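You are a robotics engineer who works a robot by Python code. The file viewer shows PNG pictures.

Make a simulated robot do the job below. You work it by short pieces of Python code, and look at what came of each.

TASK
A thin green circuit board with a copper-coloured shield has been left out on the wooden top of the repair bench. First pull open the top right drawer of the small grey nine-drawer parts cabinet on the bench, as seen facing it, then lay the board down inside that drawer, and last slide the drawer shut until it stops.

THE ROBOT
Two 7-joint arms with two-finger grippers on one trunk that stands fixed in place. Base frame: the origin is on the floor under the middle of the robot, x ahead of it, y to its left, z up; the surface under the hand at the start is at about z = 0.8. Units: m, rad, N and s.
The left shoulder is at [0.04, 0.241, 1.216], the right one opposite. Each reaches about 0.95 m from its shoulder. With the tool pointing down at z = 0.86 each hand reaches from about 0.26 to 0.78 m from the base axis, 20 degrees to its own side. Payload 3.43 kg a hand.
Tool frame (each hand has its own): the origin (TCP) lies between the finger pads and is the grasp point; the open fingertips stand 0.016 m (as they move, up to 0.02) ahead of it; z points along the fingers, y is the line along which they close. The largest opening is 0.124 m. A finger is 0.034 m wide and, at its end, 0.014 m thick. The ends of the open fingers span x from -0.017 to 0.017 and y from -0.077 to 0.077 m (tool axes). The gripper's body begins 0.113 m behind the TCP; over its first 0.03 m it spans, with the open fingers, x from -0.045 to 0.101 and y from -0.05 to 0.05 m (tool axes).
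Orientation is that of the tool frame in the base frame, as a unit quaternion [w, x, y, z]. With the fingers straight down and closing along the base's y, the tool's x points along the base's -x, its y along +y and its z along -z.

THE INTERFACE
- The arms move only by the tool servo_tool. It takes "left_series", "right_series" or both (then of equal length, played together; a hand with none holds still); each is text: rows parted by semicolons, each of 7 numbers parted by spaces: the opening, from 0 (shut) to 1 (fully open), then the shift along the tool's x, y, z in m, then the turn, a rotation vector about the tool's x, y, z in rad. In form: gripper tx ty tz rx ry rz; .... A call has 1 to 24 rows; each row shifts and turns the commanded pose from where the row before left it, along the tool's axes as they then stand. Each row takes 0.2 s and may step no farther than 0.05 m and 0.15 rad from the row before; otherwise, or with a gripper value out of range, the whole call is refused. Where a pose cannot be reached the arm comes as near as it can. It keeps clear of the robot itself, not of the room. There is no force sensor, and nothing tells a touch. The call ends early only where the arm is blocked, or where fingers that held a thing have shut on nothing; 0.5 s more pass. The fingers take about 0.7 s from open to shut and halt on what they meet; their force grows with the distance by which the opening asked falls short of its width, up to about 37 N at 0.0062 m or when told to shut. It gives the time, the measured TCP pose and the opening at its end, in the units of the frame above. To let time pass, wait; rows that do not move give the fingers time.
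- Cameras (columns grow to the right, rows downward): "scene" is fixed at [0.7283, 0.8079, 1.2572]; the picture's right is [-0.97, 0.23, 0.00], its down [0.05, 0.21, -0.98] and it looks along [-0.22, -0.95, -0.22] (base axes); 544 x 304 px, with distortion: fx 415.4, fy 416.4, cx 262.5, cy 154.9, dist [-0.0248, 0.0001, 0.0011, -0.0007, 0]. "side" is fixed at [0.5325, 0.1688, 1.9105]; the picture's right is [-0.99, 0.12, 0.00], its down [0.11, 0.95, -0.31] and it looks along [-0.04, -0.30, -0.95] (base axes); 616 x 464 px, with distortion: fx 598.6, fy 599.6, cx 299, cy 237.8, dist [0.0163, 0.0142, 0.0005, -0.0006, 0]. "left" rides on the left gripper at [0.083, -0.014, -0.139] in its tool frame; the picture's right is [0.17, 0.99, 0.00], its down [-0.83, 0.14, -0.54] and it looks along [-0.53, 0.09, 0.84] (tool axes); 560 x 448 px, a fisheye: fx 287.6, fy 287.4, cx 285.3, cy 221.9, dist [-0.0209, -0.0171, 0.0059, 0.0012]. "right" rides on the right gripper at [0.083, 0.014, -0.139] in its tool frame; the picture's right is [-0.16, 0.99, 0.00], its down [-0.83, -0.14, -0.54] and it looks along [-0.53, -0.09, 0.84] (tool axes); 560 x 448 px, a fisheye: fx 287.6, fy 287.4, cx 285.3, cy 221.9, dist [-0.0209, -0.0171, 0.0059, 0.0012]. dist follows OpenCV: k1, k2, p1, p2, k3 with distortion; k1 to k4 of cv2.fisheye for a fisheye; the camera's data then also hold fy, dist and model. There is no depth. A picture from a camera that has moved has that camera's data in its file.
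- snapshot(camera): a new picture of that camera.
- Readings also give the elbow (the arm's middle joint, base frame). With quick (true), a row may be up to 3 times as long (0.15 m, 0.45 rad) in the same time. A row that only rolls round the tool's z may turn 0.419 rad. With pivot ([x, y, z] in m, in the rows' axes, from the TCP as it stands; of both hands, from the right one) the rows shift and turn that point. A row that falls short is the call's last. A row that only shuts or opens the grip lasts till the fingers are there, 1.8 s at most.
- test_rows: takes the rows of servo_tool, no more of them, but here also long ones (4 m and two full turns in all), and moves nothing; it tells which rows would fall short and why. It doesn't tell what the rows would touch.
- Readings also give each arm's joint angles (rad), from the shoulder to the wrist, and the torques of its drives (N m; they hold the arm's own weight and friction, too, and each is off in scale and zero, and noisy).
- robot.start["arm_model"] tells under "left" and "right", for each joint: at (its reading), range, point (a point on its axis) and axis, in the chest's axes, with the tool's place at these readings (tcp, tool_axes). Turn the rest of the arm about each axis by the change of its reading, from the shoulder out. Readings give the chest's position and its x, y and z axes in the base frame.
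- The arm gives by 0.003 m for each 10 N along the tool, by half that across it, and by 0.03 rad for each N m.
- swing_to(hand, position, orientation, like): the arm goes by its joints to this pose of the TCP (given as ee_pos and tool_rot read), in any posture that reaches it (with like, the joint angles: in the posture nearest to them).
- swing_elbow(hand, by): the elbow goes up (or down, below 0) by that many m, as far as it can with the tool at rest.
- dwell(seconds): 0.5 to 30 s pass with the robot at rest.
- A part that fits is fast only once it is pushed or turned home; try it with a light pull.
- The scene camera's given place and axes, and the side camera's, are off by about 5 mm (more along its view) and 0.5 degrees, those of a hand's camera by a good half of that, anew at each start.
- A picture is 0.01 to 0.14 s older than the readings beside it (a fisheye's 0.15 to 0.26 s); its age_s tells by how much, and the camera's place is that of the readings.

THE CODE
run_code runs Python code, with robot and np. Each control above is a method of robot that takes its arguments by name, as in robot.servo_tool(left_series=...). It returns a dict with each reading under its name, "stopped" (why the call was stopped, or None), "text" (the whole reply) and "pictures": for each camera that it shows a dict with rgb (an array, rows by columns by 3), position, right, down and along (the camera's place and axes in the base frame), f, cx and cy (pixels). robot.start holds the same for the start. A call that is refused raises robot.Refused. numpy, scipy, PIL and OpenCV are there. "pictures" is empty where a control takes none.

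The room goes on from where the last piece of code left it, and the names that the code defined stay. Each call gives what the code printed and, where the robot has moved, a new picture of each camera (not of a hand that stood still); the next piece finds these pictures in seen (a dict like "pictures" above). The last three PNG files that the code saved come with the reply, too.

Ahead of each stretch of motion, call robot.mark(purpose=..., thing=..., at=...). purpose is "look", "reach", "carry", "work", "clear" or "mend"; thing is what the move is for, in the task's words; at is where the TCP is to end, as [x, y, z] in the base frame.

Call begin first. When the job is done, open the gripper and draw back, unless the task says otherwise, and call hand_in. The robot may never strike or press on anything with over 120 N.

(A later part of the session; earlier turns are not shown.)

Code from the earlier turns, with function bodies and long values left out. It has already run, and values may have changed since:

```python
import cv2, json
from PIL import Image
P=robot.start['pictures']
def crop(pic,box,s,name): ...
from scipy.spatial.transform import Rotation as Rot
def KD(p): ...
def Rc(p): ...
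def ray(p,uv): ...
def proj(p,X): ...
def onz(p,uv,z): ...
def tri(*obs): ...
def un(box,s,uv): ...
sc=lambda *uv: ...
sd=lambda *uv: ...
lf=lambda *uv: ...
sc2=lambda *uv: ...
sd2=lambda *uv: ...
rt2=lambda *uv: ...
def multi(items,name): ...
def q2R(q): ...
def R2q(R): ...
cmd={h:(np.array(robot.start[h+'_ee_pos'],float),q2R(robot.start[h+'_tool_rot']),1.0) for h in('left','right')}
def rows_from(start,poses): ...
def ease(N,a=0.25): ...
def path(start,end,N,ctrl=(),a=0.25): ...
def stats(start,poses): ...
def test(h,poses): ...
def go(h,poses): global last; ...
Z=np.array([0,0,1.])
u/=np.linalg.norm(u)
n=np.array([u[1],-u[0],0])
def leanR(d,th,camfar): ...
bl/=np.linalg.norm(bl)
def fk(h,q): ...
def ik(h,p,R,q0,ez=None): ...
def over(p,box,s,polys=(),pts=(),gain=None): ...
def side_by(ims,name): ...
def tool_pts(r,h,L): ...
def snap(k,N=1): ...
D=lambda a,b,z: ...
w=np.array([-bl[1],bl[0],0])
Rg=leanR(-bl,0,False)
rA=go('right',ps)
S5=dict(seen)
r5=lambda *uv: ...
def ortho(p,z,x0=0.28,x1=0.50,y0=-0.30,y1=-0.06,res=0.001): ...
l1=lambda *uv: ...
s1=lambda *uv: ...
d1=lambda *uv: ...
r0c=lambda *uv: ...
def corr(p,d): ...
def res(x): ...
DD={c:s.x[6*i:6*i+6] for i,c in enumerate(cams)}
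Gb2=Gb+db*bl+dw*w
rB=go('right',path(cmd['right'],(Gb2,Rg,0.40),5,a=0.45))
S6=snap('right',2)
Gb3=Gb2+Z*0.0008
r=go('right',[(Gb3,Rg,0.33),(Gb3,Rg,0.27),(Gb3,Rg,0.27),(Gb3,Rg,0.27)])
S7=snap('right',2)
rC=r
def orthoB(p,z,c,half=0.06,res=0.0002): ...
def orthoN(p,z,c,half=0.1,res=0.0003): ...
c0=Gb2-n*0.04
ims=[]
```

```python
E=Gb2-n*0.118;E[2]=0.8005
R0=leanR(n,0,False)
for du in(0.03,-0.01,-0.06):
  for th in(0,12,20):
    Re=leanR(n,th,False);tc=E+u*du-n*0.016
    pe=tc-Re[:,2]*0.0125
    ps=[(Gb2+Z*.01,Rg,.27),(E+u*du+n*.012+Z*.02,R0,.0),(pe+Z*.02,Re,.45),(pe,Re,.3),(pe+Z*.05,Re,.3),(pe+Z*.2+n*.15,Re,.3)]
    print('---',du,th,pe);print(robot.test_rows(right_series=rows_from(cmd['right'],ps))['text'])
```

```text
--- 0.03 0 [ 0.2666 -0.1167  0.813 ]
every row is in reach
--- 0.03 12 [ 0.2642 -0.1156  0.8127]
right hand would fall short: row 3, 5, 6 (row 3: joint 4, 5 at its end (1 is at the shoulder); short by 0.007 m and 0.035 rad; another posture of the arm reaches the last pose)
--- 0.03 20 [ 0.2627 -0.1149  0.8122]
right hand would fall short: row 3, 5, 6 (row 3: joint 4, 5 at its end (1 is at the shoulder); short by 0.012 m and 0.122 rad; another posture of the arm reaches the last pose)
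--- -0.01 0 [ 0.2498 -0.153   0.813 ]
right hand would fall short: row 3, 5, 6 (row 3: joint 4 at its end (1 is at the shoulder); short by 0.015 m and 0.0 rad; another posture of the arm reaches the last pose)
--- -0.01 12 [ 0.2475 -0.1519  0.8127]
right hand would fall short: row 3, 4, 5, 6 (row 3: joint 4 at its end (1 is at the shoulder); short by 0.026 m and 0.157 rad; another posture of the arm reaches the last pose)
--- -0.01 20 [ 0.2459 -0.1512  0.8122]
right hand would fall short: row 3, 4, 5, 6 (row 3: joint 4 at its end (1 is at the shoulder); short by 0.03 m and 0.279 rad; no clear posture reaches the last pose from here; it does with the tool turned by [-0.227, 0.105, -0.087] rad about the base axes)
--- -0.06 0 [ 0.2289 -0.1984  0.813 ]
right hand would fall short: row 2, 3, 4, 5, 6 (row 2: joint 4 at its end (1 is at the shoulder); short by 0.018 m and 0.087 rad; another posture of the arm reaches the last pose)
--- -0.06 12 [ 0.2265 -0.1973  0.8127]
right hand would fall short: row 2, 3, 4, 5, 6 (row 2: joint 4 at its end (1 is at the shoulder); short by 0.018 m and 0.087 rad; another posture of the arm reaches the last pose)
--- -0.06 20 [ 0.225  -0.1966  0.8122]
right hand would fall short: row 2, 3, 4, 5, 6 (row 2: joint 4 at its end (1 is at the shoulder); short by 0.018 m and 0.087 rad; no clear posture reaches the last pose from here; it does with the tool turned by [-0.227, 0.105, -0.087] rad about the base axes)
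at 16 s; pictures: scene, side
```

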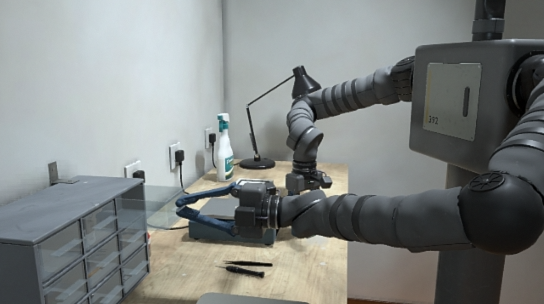

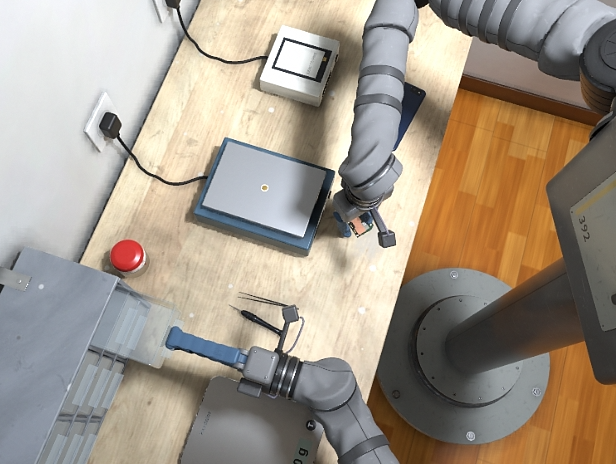

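```python
for du in(0.055,0.08,0.11,0.14):
  for th in(0,10,15,20):
    Re=leanR(n,th,False);tc=E+u*du-n*0.016
    pe=tc-Re[:,2]*0.0125
    ps=[(Gb2+Z*.01,Rg,.27),(E+u*du+n*.012+Z*.02,R0,.0),(pe+Z*.02+n*.01,Re,.45),(pe,Re,.3),(pe+Z*.04+n*.02,Re,.3),(pe+Z*.2+n*.2-u*.05,Re,.3)]
    q,e=ik('right',pe,Re,np.array(rC['right_joint angles']))
    print('---',du,th,pe,q.round(2),round(e,4),fk('right',q)[2][3]);print(robot.test_rows(right_series=rows_from(cmd['right'],ps))['text'])
```

```text
--- 0.055 0 [ 0.277 -0.094  0.813] [ 1.18  0.59 -1.77  2.37 -2.68  1.85 -1.47] 0.0 [ 0.3345 -0.4218  1.0886]
every row is in reach
--- 0.055 10 [ 0.2751 -0.0931  0.8128] [ 1.28  0.46 -1.94  2.43 -2.86  1.95 -1.29] 0.0 [ 0.3633 -0.3798  1.1077]
every row is in reach
--- 0.055 15 [ 0.2741 -0.0926  0.8126] [ 1.41  0.33 -2.1   2.44 -2.86  1.9  -1.09] 0.0 [ 0.3876 -0.3372  1.1434]
every row is in reach
--- 0.055 20 [ 0.2732 -0.0922  0.8122] [ 1.5   0.19 -2.22  2.45 -2.86  1.89 -0.91] 0.0 [ 0.4022 -0.2866  1.1724]
right hand would fall short: row 6 (row 6: joint 4 at its end (1 is at the shoulder); short by 0.222 m and 0.0 rad; another posture of the arm reaches the last pose)
--- 0.08 0 [ 0.2875 -0.0713  0.813 ] [ 1.19  0.52 -1.76  2.31 -2.65  1.85 -1.46] 0.0 [ 0.3466 -0.399   1.087 ]
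every row is in reach
--- 0.08 10 [ 0.2855 -0.0704  0.8128] [ 1.25  0.41 -1.89  2.36 -2.85  1.98 -1.33] 0.0 [ 0.3674 -0.3611  1.0984]
every row is in reach
--- 0.08 15 [ 0.2846 -0.0699  0.8126] [ 1.36  0.31 -2.02  2.38 -2.86  1.96 -1.17] 0.0 [ 0.387  -0.3259  1.1282]
every row is in reach
--- 0.08 20 [ 0.2836 -0.0695  0.8122] [ 1.45  0.18 -2.14  2.38 -2.86  1.94 -1.01] 0.0 [ 0.4004 -0.2826  1.1561]
every row is in reach
--- 0.11 0 [ 0.3001 -0.0441  0.813 ] [ 1.2   0.44 -1.74  2.24 -2.63  1.85 -1.47] 0.0 [ 0.3584 -0.372   1.0857]
every row is in reach
--- 0.11 10 [ 0.2981 -0.0431  0.8128] [ 1.26  0.34 -1.86  2.28 -2.81  1.97 -1.34] 0.0 [ 0.3758 -0.3354  1.0989]
every row is in reach
--- 0.11 15 [ 0.2971 -0.0427  0.8126] [ 1.32  0.26 -1.95  2.3  -2.86  2.01 -1.25] 0.0 [ 0.3869 -0.3089  1.1144]
every row is in reach
--- 0.11 20 [ 0.2962 -0.0423  0.8122] [ 1.4   0.16 -2.06  2.3  -2.86  1.99 -1.1 ] 0.0 [ 0.3986 -0.272   1.1409]
every row is in reach
--- 0.14 0 [ 0.3126 -0.0168  0.813 ] [ 1.2   0.37 -1.72  2.15 -2.6   1.85 -1.48] 0.0 [ 0.3677 -0.3454  1.085 ]
every row is in reach
--- 0.14 10 [ 0.3107 -0.0159  0.8128] [ 1.27  0.27 -1.84  2.2  -2.77  1.96 -1.35] 0.0 [ 0.3819 -0.3104  1.0994]
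every row is in reach
--- 0.14 15 [ 0.3097 -0.0155  0.8126] [ 1.3   0.21 -1.9   2.21 -2.85  2.02 -1.3 ] 0.0 [ 0.3882 -0.2884  1.1078]
every row is in reach
--- 0.14 20 [ 0.3088 -0.015   0.8122] [ 1.37  0.12 -2.    2.22 -2.86  2.03 -1.18] 0.0 [ 0.3967 -0.2579  1.1289]
every row is in reach
at 16 s; pictures: scene, side
```

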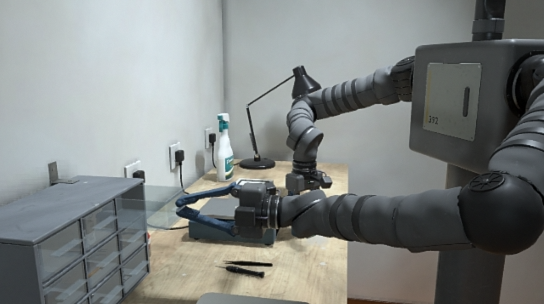

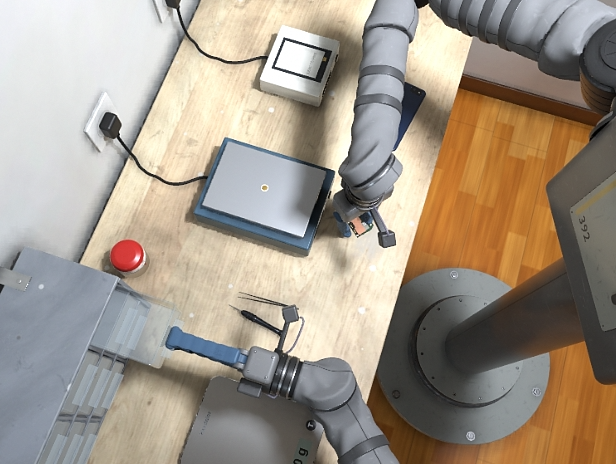

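```python
zp=0.8165
Pp=Gb2+w*0.007-bl*0.009;Pp[2]=zp
Pm=E+u*0.09+n*0.036;Pm[2]=zp
up=Gb3+Z*0.006
ps=[(up,Rg,.27),((up+Pp)/2*[1,1,0]+Z*0.8255,Rg,0.),(Pp+Z*.008,Rg,0.),(Pp+Z*.004,Rg,0.),(Pp,Rg,0.),(Pp,Rg,0.)]
ps+=path((Pp,Rg,0.),(Pm,R0,0.),12,a=0.3)
robot.mark(purpose='mend',thing='circuit board',at=(E+u*0.09+n*0.012+Z*0.017).tolist())
rD=go('right',ps)
S8=snap('right',2)
def showE(p,rr,name,z=0.8015,half=.06,res=.00014):
    c=E+u*0.09+n*0.02;im=orthoN(corr(p,DD['right']),z,c,half,res).copy();g=rr['right_grip_width']/2+.007
    for X in tool_pts(rr,'right',[(a,b,.012) for a in(-.01,.01) for b in(-g,g)]):
        d=X-c;cv2.circle(im,(int((half-d@u)/res),int((half-d@n)/res)),int(.007/res),(255,255,0),1)
    Image.fromarray(im).save(name)
    return lambda x,y:np.array([0.02+half-y*res,0.09+half-x*res])
cv=showE(S8,rD,'a.png')
```

```text
stopped None t 19.7 pos [0.3382, -0.0832, 0.8185] err [-0.0007  0.0008  0.002 ] roterr [-0.0048 -0.003  -0.001 ] grip 0.0
 q [1.215, 0.576, -1.693, 2.213, -2.576, 1.824, -1.613] tau [13.4, 0.12, 7.8, 3.54, -0.19, -0.29, 0.12] elbow [0.341, -0.4158, 1.0991]
at 20 s; pictures: scene, right, side, a.png
```

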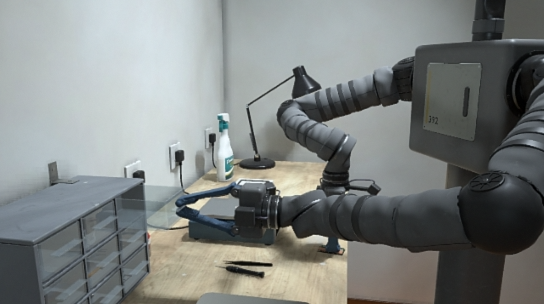

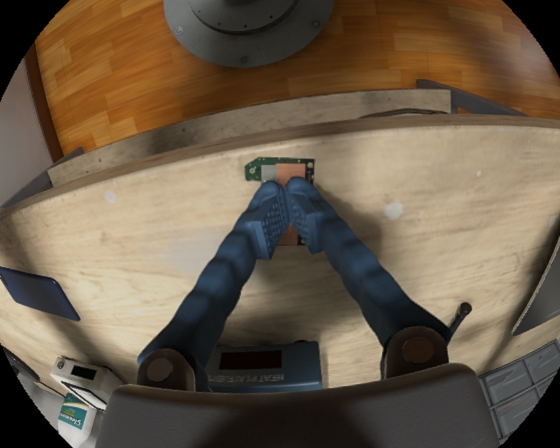

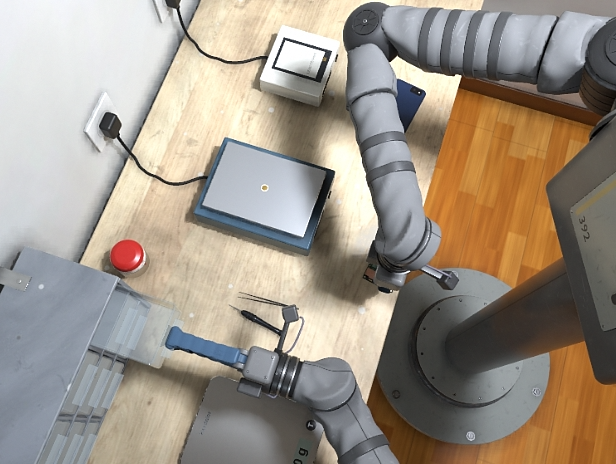

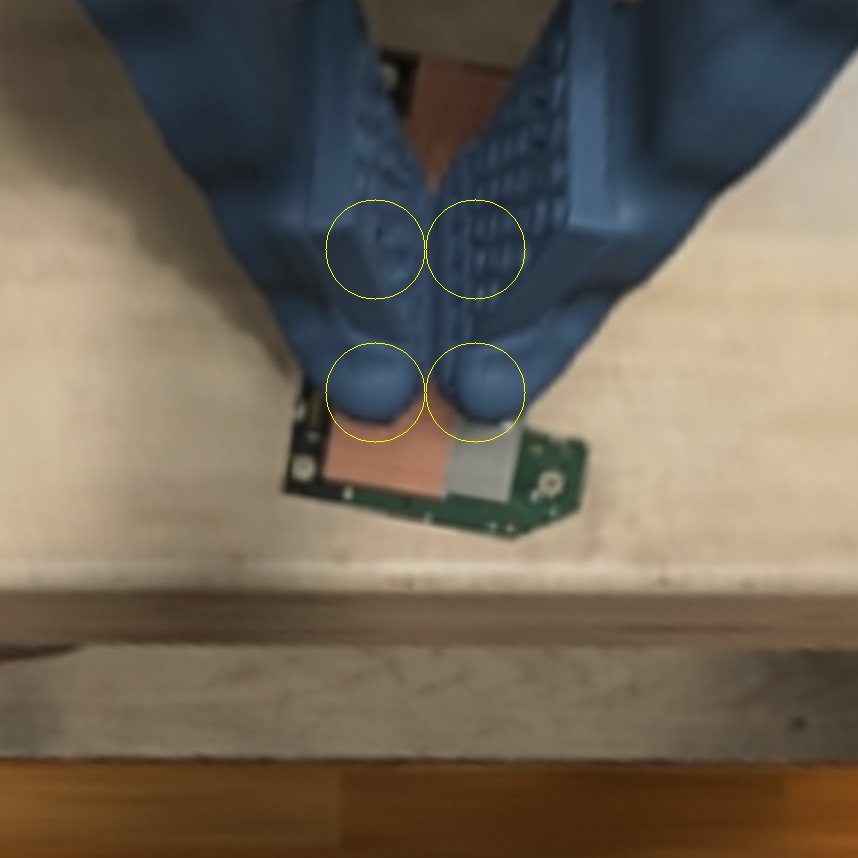

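```python
Pe=E+u*0.095+n*0.005;Pe[2]=zp
R15=Rot.from_rotvec(Z*np.radians(14)).as_matrix()@R0
rE=go('right',path(cmd['right'],(Pe,R15,0.),6,a=0.4))
S9=snap('right',2);cv=showE(S9,rE,'a.png')
over(snap('scene',4),(305,225,375,275),14).save('b.png')
```

```text
stopped None t 21.2 pos [0.3136, -0.0663, 0.8184] err [0.0007 0.0002 0.0019] roterr [-0.0024 -0.0038  0.0036] grip 0.0
 q [1.248, 0.515, -1.761, 2.255, -2.576, 1.801, -1.731] tau [13.27, 0.06, 6.84, 4.52, 0.18, 0.06, 0.18] elbow [0.3572, -0.3966, 1.1057]
at 21 s; pictures: scene, right, side, a.png, b.png
```

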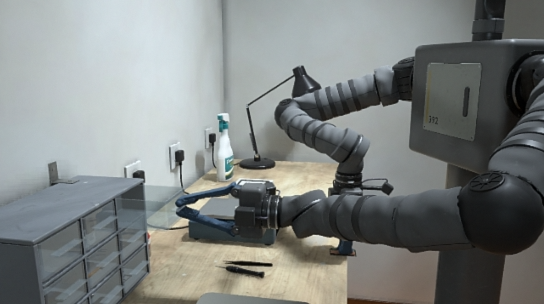

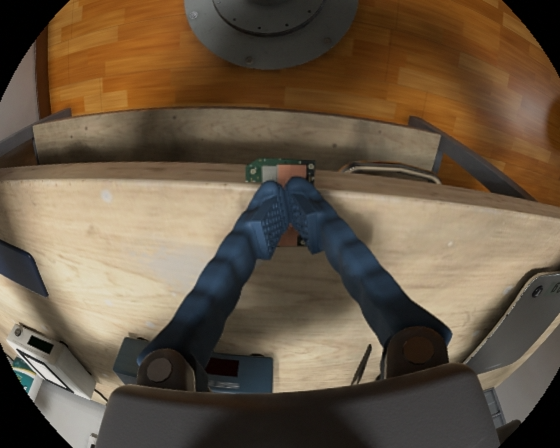

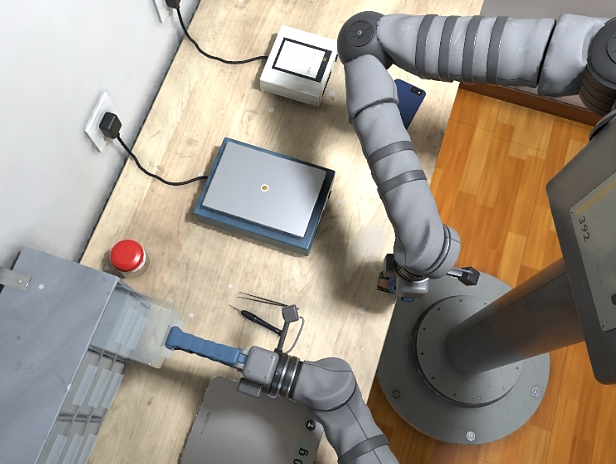

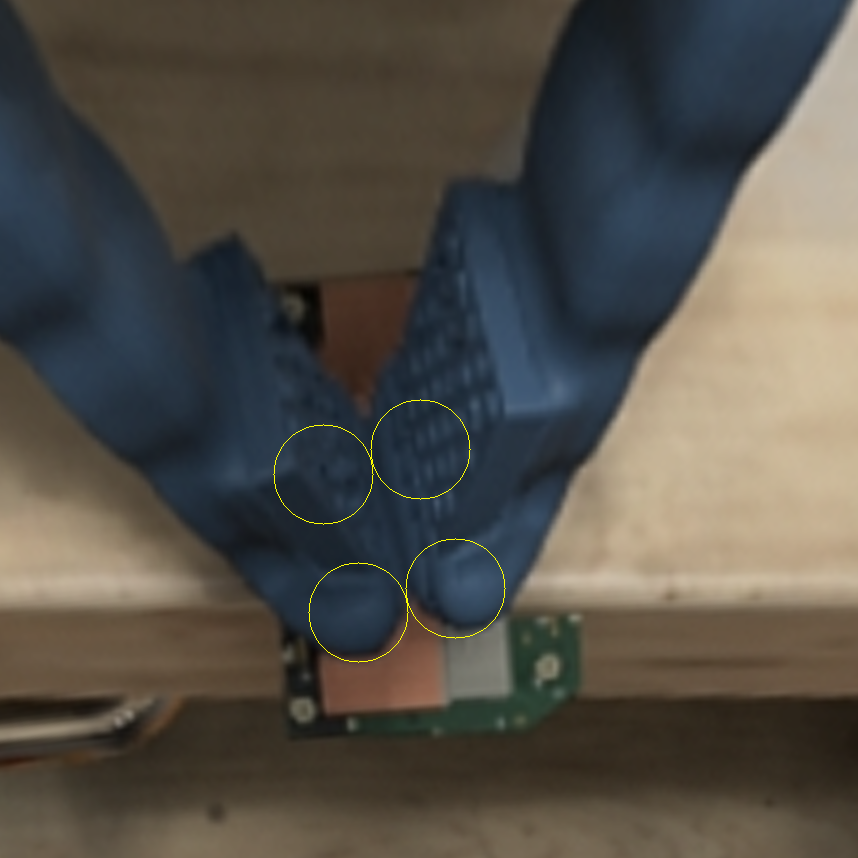

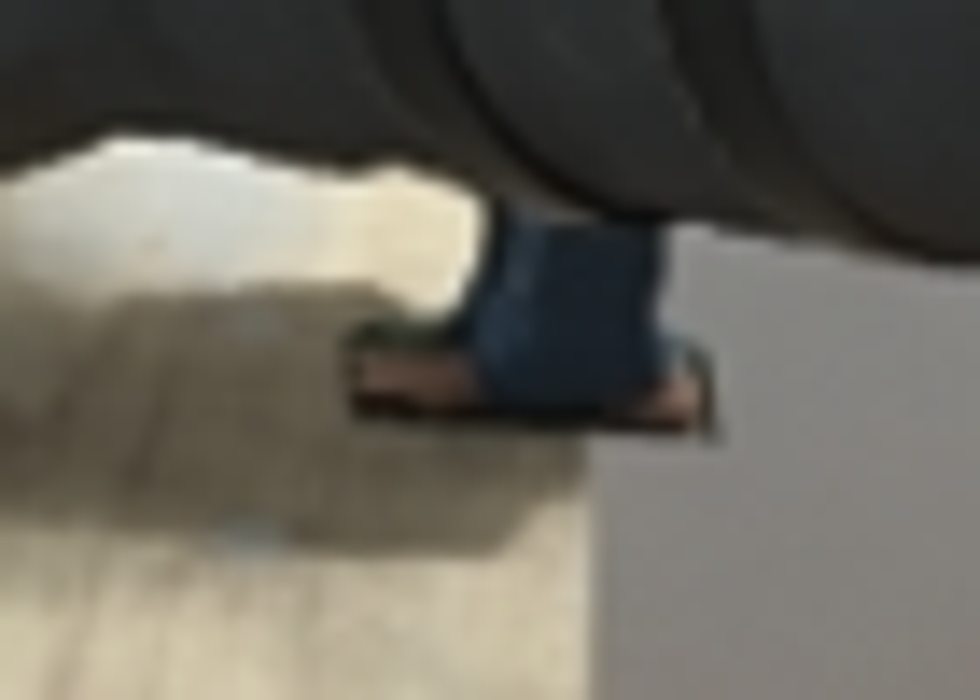

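```python
yaw=Rot.from_rotvec(Z*np.radians(2.5)).as_matrix()
Re=yaw@leanR(n,17,False)
tc=E+u*0.0892-n*0.020;tc[2]=0.7997
pe=tc-Re[:,2]*0.0128
P1=Pe-n*0.002
ps=[(P1,R15,0.),(P1,R15,0.),(P1+Z*.006,R15,0.),(P1+Z*.014,R15,0.)]
seg=path(ps[-1],(pe+Z*.019,Re,.45),5,a=0.3)
ps+=[(p,R,.45) for p,R,_ in seg]
ps+=path(ps[-1],(pe,Re,.45),4,a=0.4)
t=test('right',ps)
assert 'every row' in t['text']
robot.mark(purpose='reach',thing='circuit board',at=pe.tolist())
rF=go('right',ps)
S10=snap('right',2);cv=showE(S10,rF,'a.png')
over(snap('scene',4),(305,225,375,275),14).save('b.png')
```

```text
(13, np.float64(0.008), np.float64(0.09758684593734956))
every row is in reach
stopped None t 24.3 pos [0.2845, -0.0601, 0.8114] err [ 0.0002 -0.0003 -0.0005] roterr [0.0002 0.0002 0.0061] grip 0.056
 q [1.466, 0.199, -2.124, 2.372, -2.794, 1.852, -1.038] tau [15.05, 0.15, 7.8, 4.0, -0.22, 0.18, 0.16] elbow [0.4007, -0.2874, 1.162]
at 24 s; pictures: scene, right, side, a.png, b.png
```

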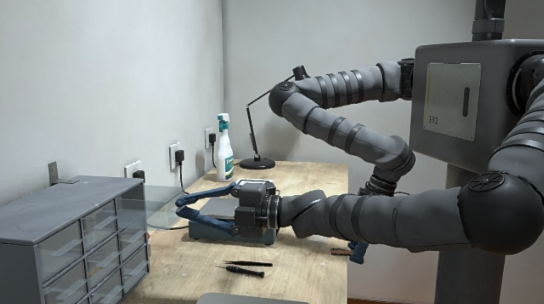

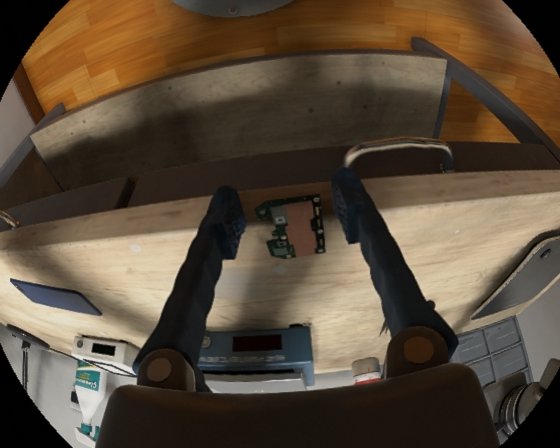

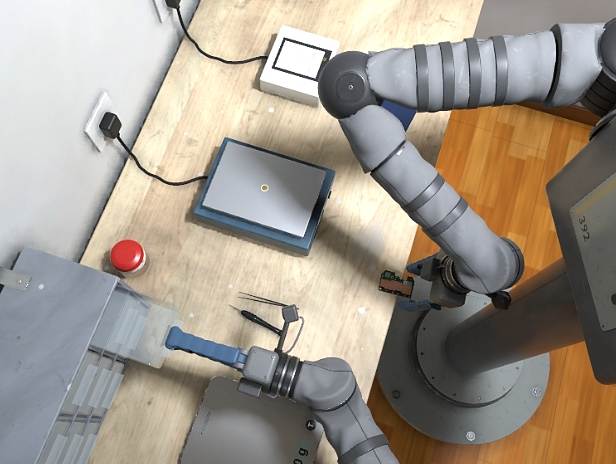

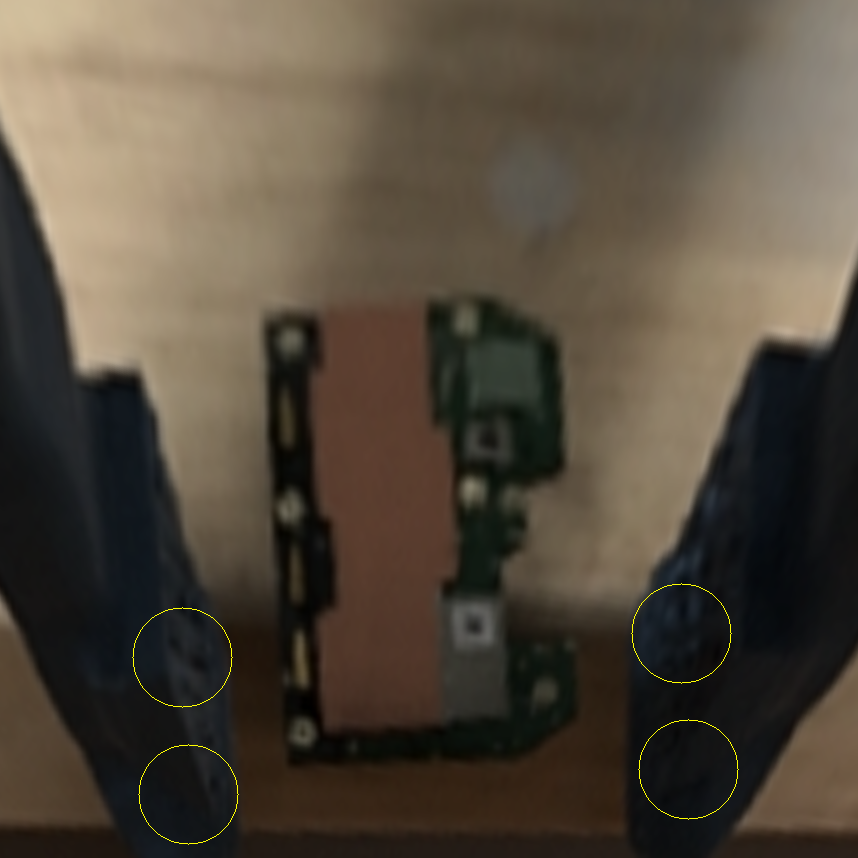

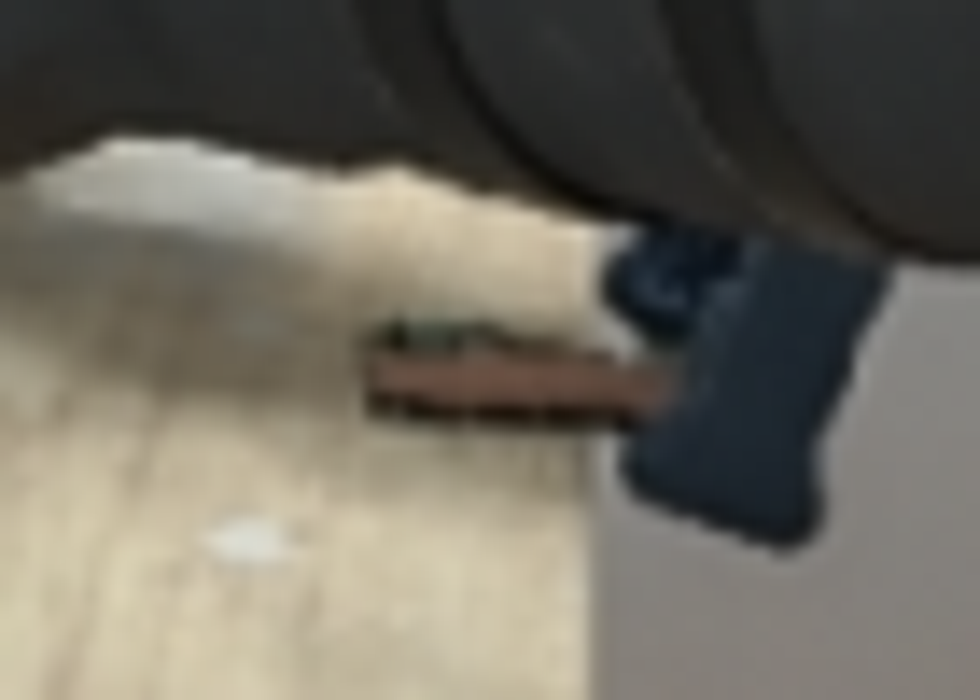

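```python
gB=0.0372/0.124
pe2=pe+n*0.001
rG=go('right',[(pe2,Re,.37),(pe2,Re,gB),(pe2,Re,gB),(pe2,Re,gB)])
S11=snap('right',2);over(S11,(205,150,375,280),6,gain=(0,150)).save('a.png')
over(snap('scene',4),(305,225,375,275),14).save('b.png')
```

```text
stopped None t 25.3 pos [0.285, -0.0599, 0.8128] err [-0.0002  0.0004  0.0009] roterr [0.0002 0.0002 0.0061] grip 0.0417
 q [1.466, 0.202, -2.124, 2.37, -2.793, 1.85, -1.042] tau [14.34, -0.2, 8.23, 4.13, -0.28, 0.23, 0.11] elbow [0.4015, -0.2877, 1.1596]
at 25 s; pictures: scene, right, side, a.png, b.png
```

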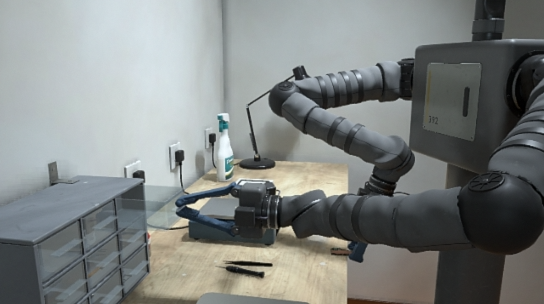

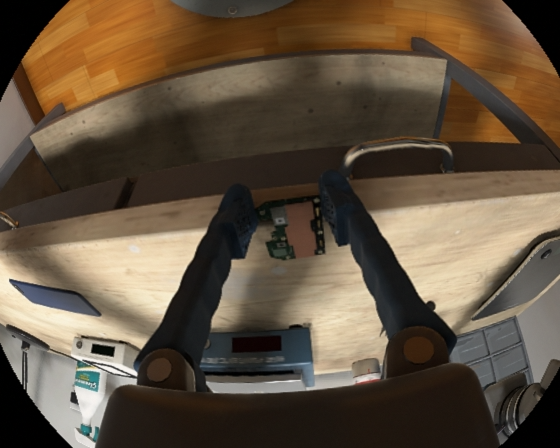

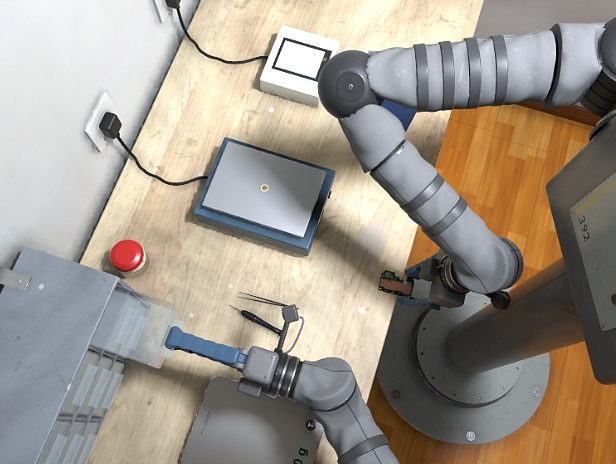

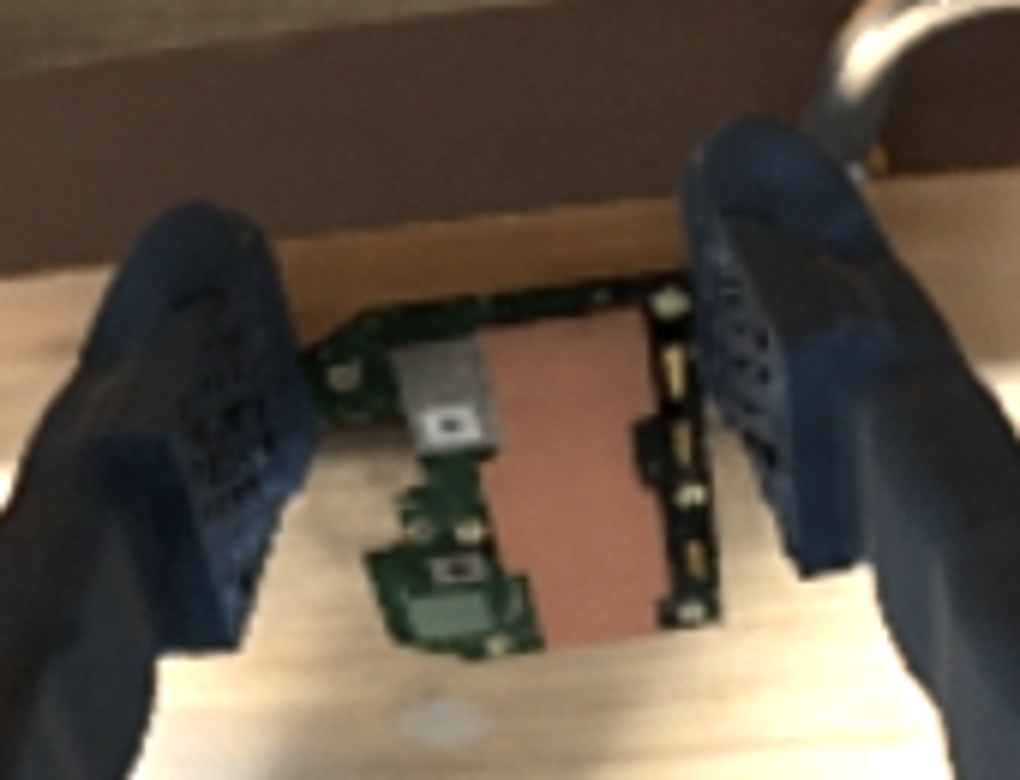

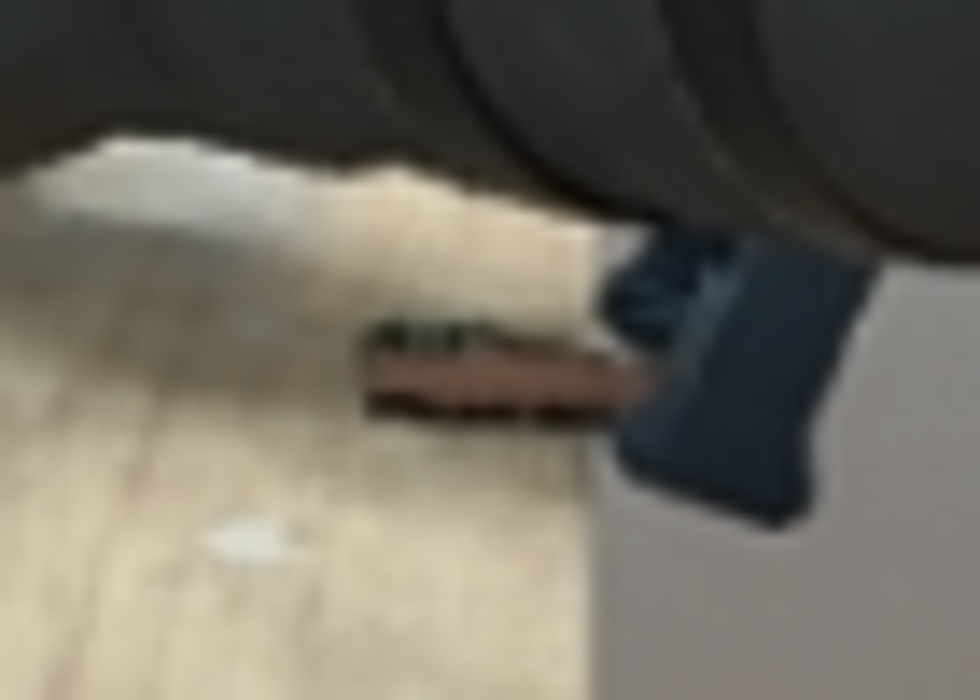

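```python
Fc=np.array([0.8036,-0.0304,0])  # face centre of the shut drawer, refined
DC=lambda a,b,z:Fc+n*a+u*b+Z*z
Rp=leanR(n,17,False)
robot.mark(purpose='carry',thing='circuit board',at=DC(-0.064,0,0.979).tolist())
ps=path(cmd['right'],(pe2+Z*.045+n*.045,Rp,gB),6,ctrl=[pe2+Z*.03],a=0.45)
t=test('right',ps);assert 'every row' in t['text']
rH=go('right',ps)
S12=snap('right',2);over(S12,(205,150,375,280),6,gain=(0,200)).save('a.png')
```

```text
(6, np.float64(0.01892227523317426), np.float64(0.01211856839729842))
every row is in reach
stopped None t 26.9 pos [0.3249, -0.0789, 0.8581] err [-0.0011  0.0002  0.0012] roterr [ 0.0035 -0.0061  0.0049] grip 0.0417
 q [1.581, 0.326, -2.039, 2.389, -2.655, 1.815, -1.134] tau [15.95, 0.82, 8.4, 3.07, -0.33, 0.19, 0.13] elbow [0.3962, -0.3308, 1.2073]
at 27 s; pictures: scene, right, side, a.png
```

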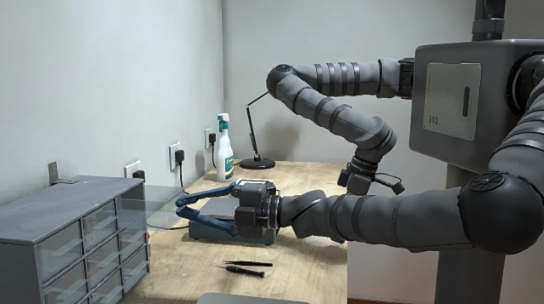

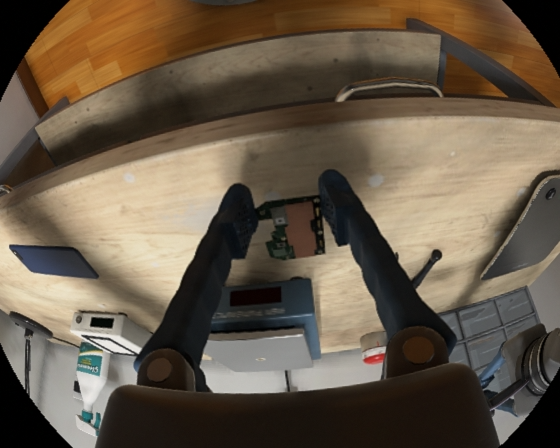

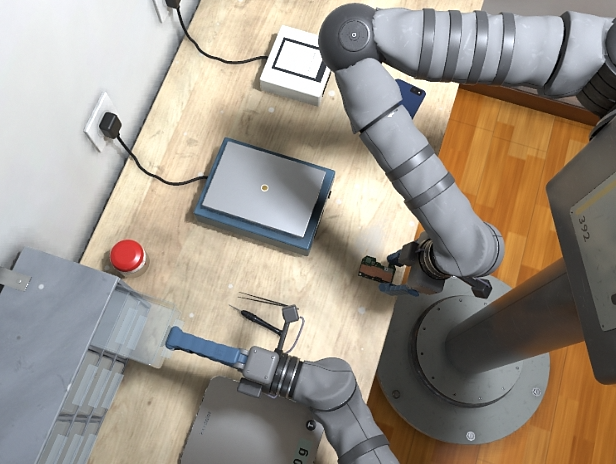

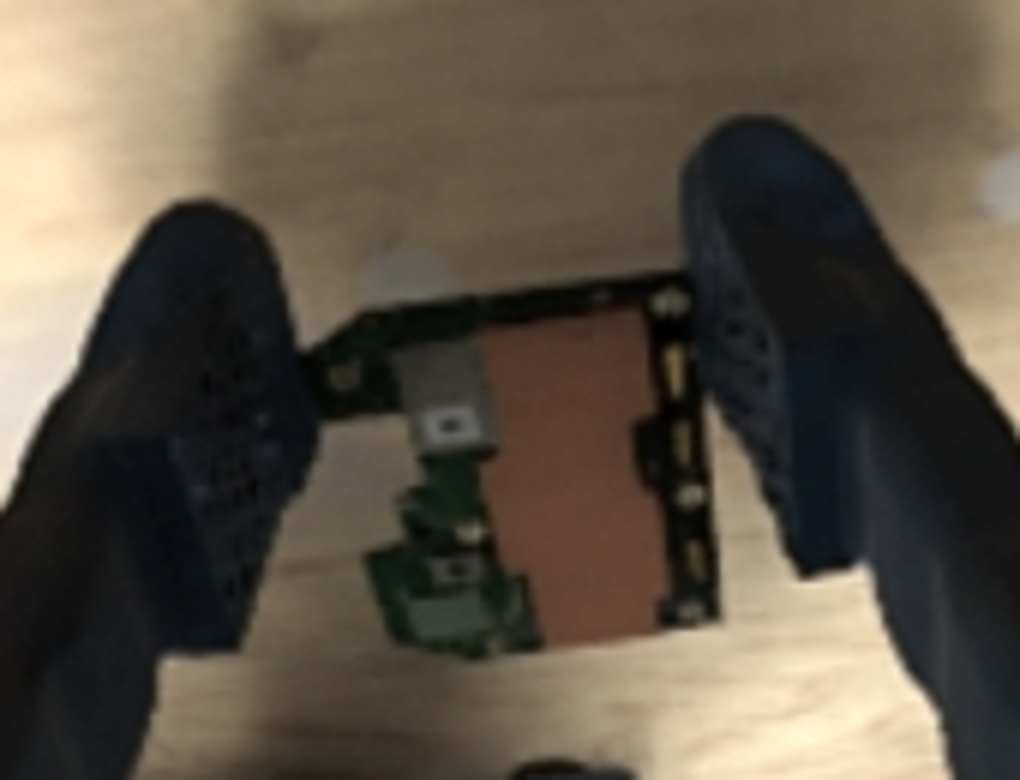

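```python
pp=DC(-0.075,0,1.052);pl=DC(-0.067,0,0.980)
p0=cmd['right'][0]
ps=path(cmd['right'],(pp,Rp,gB),19,ctrl=[p0+Z*.12+n*.09,DC(-0.15,-0.2,1.11),DC(-0.085,-0.02,1.12)],a=0.3)
for p,_,_ in ps:print(round((p-Fc)@n,3),round((p-Fc)@u,3),round(p[2],3),end=' | ')
t=test('right',ps+[(pl,Rp,gB)]);assert 'every row' in t['text']
rI=go('right',ps)
```

```text
-0.411 -0.244 0.86 | -0.405 -0.244 0.868 | -0.394 -0.244 0.882 | -0.377 -0.242 0.9 | -0.356 -0.238 0.923 | -0.329 -0.232 0.95 | -0.3 -0.222 0.977 | -0.271 -0.21 1.001 | -0.242 -0.194 1.024 | -0.213 -0.175 1.045 | -0.185 -0.153 1.062 | -0.158 -0.127 1.076 | -0.132 -0.097 1.086 | -0.11 -0.066 1.089 | -0.094 -0.039 1.085 | -0.083 -0.018 1.076 | -0.078 -0.006 1.064 | -0.076 -0.001 1.055 | -0.075 -0.0 1.052 | (20, np.float64(0.07244015530077223), np.float64(0.0))
every row is in reach
stopped None t 31.2 pos [0.7353, 0.0027, 1.0516] err [-0.0002  0.0017 -0.0004] roterr [-0.0004 -0.0052  0.0043] grip 0.0417
 q [1.766, -0.162, -1.874, 0.546, -1.984, 1.723, -2.543] tau [26.2, 2.48, 6.02, -1.69, -0.52, -0.22, 0.19] elbow [0.3922, -0.1517, 1.2745]
at 31 s; pictures: scene, right, side
```

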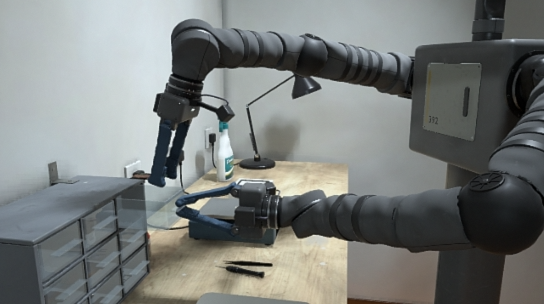

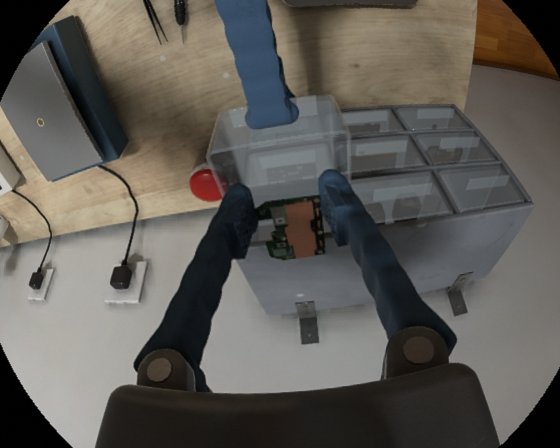

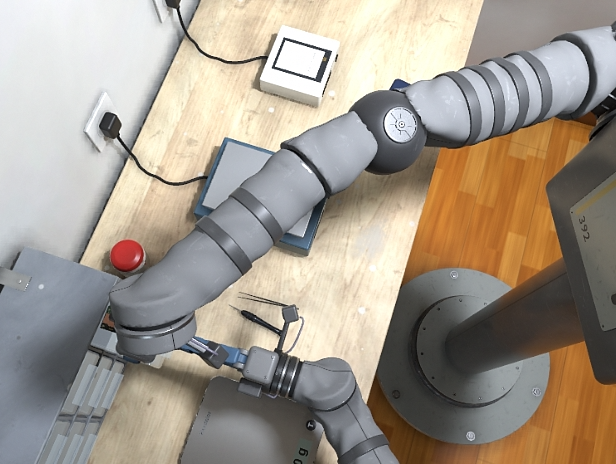

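```python
S13={k:corr(snap(k,3),DD[k]) for k in('right','left','scene')}
box=[DC(a,b,z) for a in(-.099,0) for b in(-.0485,.0485) for z in(.9545,1.008)]
tp=tool_pts(rI,'right',[(a,b,.0128) for a in(-.01,.01) for b in(-.028,.028)])
over(S13['right'],(195,80,375,270),6,pts=box+tp,gain=(10,190)).save('a.png')
over(S13['scene'],(105,150,215,240),10,pts=box+tp).save('b.png')
over(S13['left'],(160,60,380,290),5,pts=box+tp,gain=(30,210)).save('c.png')
```

```text
at 31 s; pictures: a.png, b.png, c.png
```

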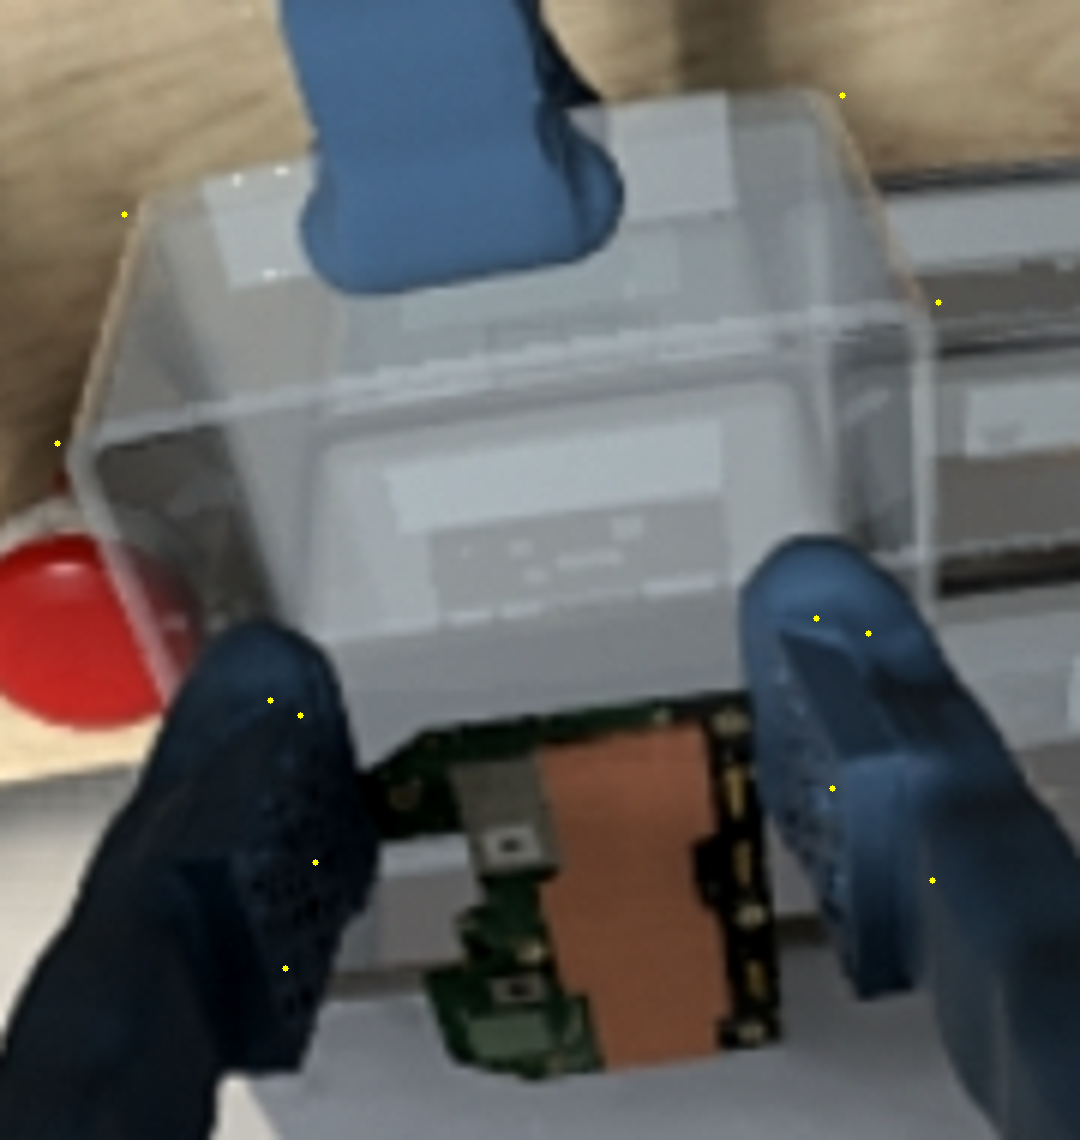

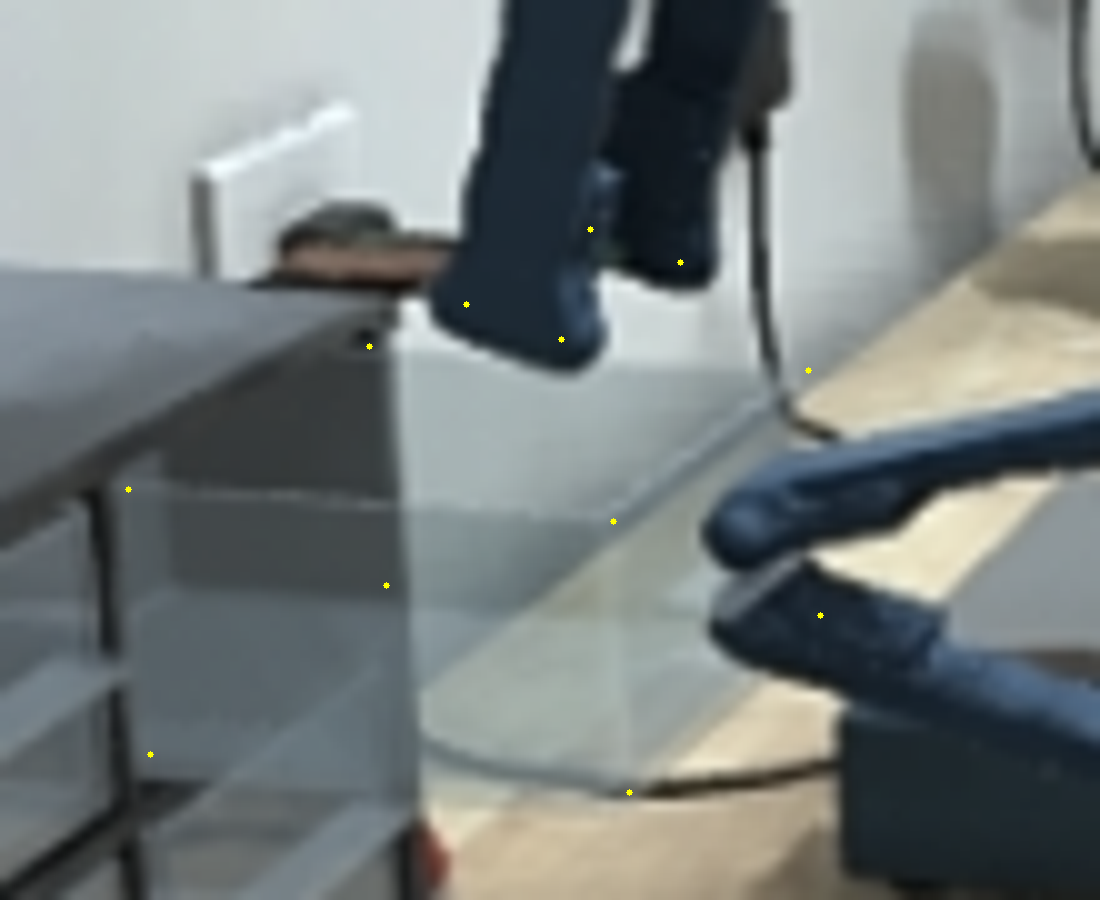

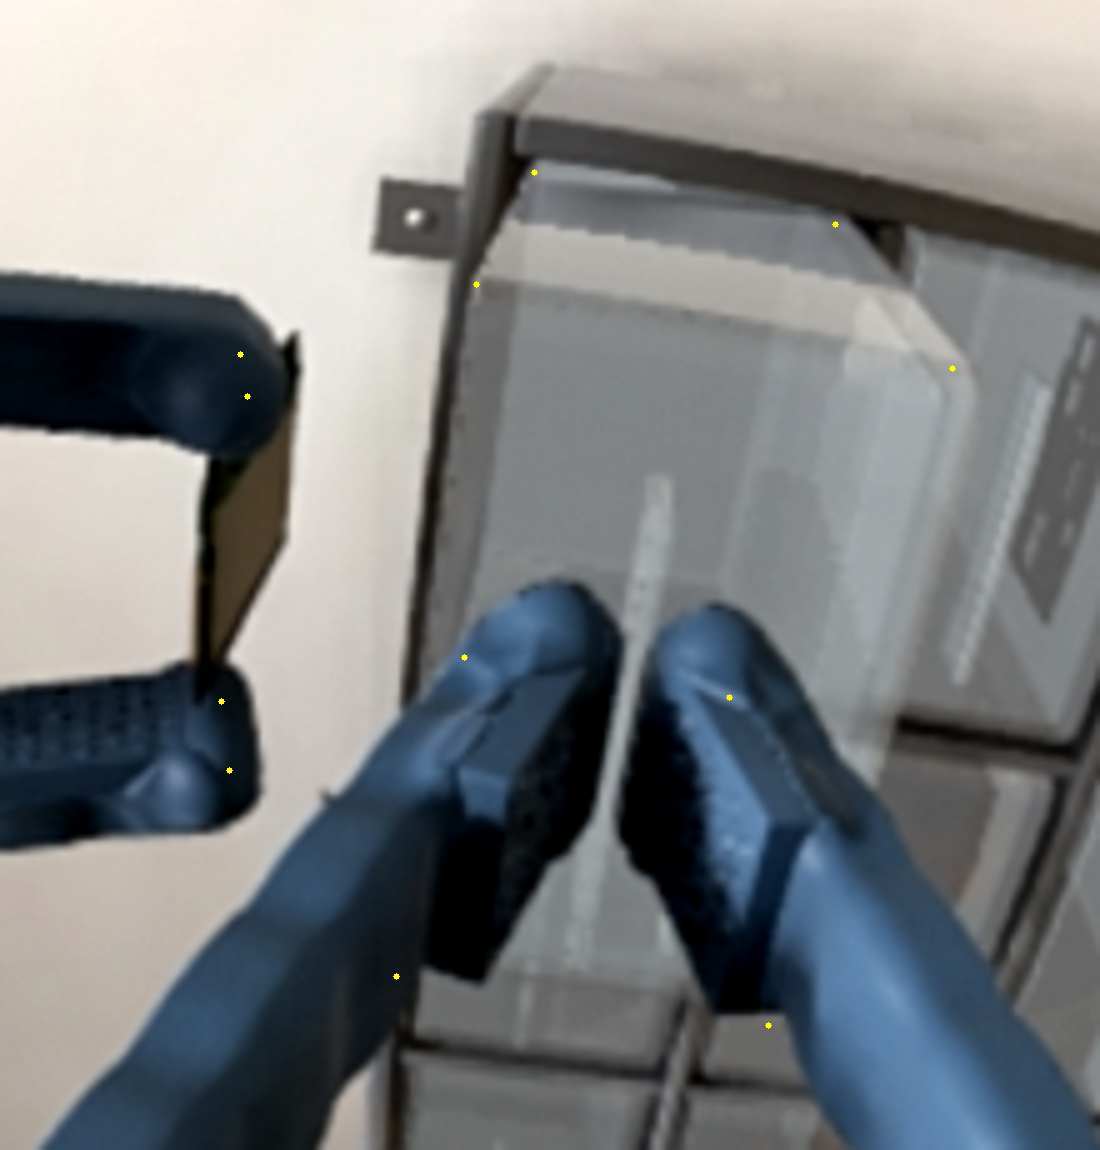

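```python
Rp2=leanR(n,14,False)
pl=DC(-0.071,-0.001,0.9775)
ps=path(cmd['right'],(pl,Rp2,gB),8,a=0.45)
print(ik('right',pl,Rp2,np.array(rI['right_joint angles'])))
t=test('right',ps);assert 'every row' in t['text']
rJ=go('right',ps)
S14={k:corr(snap(k,2),DD[k]) for k in('right','left','scene')}
over(S14['right'],(170,130,410,330),4,gain=(10,190)).save('a.png')
over(S14['scene'],(105,130,265,240),7).save('b.png')
over(S14['left'],(160,60,380,290),5,gain=(30,210)).save('c.png')
```

```text
(array([ 1.6297, -0.2094, -1.868 ,  0.3993, -1.9718,  1.6524, -2.5895]), np.float64(6.837577683563762e-06))
(8, np.float64(0.01632404667966862), np.float64(0.01145))
every row is in reach
stopped None t 33.2 pos [0.7369, -0.001, 0.9782] err [-0.0018  0.0006  0.0007] roterr [-0.0038  0.001   0.0014] grip 0.0417
 q [1.635, -0.202, -1.878, 0.419, -1.963, 1.651, -2.581] tau [25.8, 1.32, 5.16, -1.17, -0.43, -0.17, 0.17] elbow [0.3903, -0.1388, 1.2312]
at 33 s; pictures: scene, right, side, a.png, b.png, c.png
```

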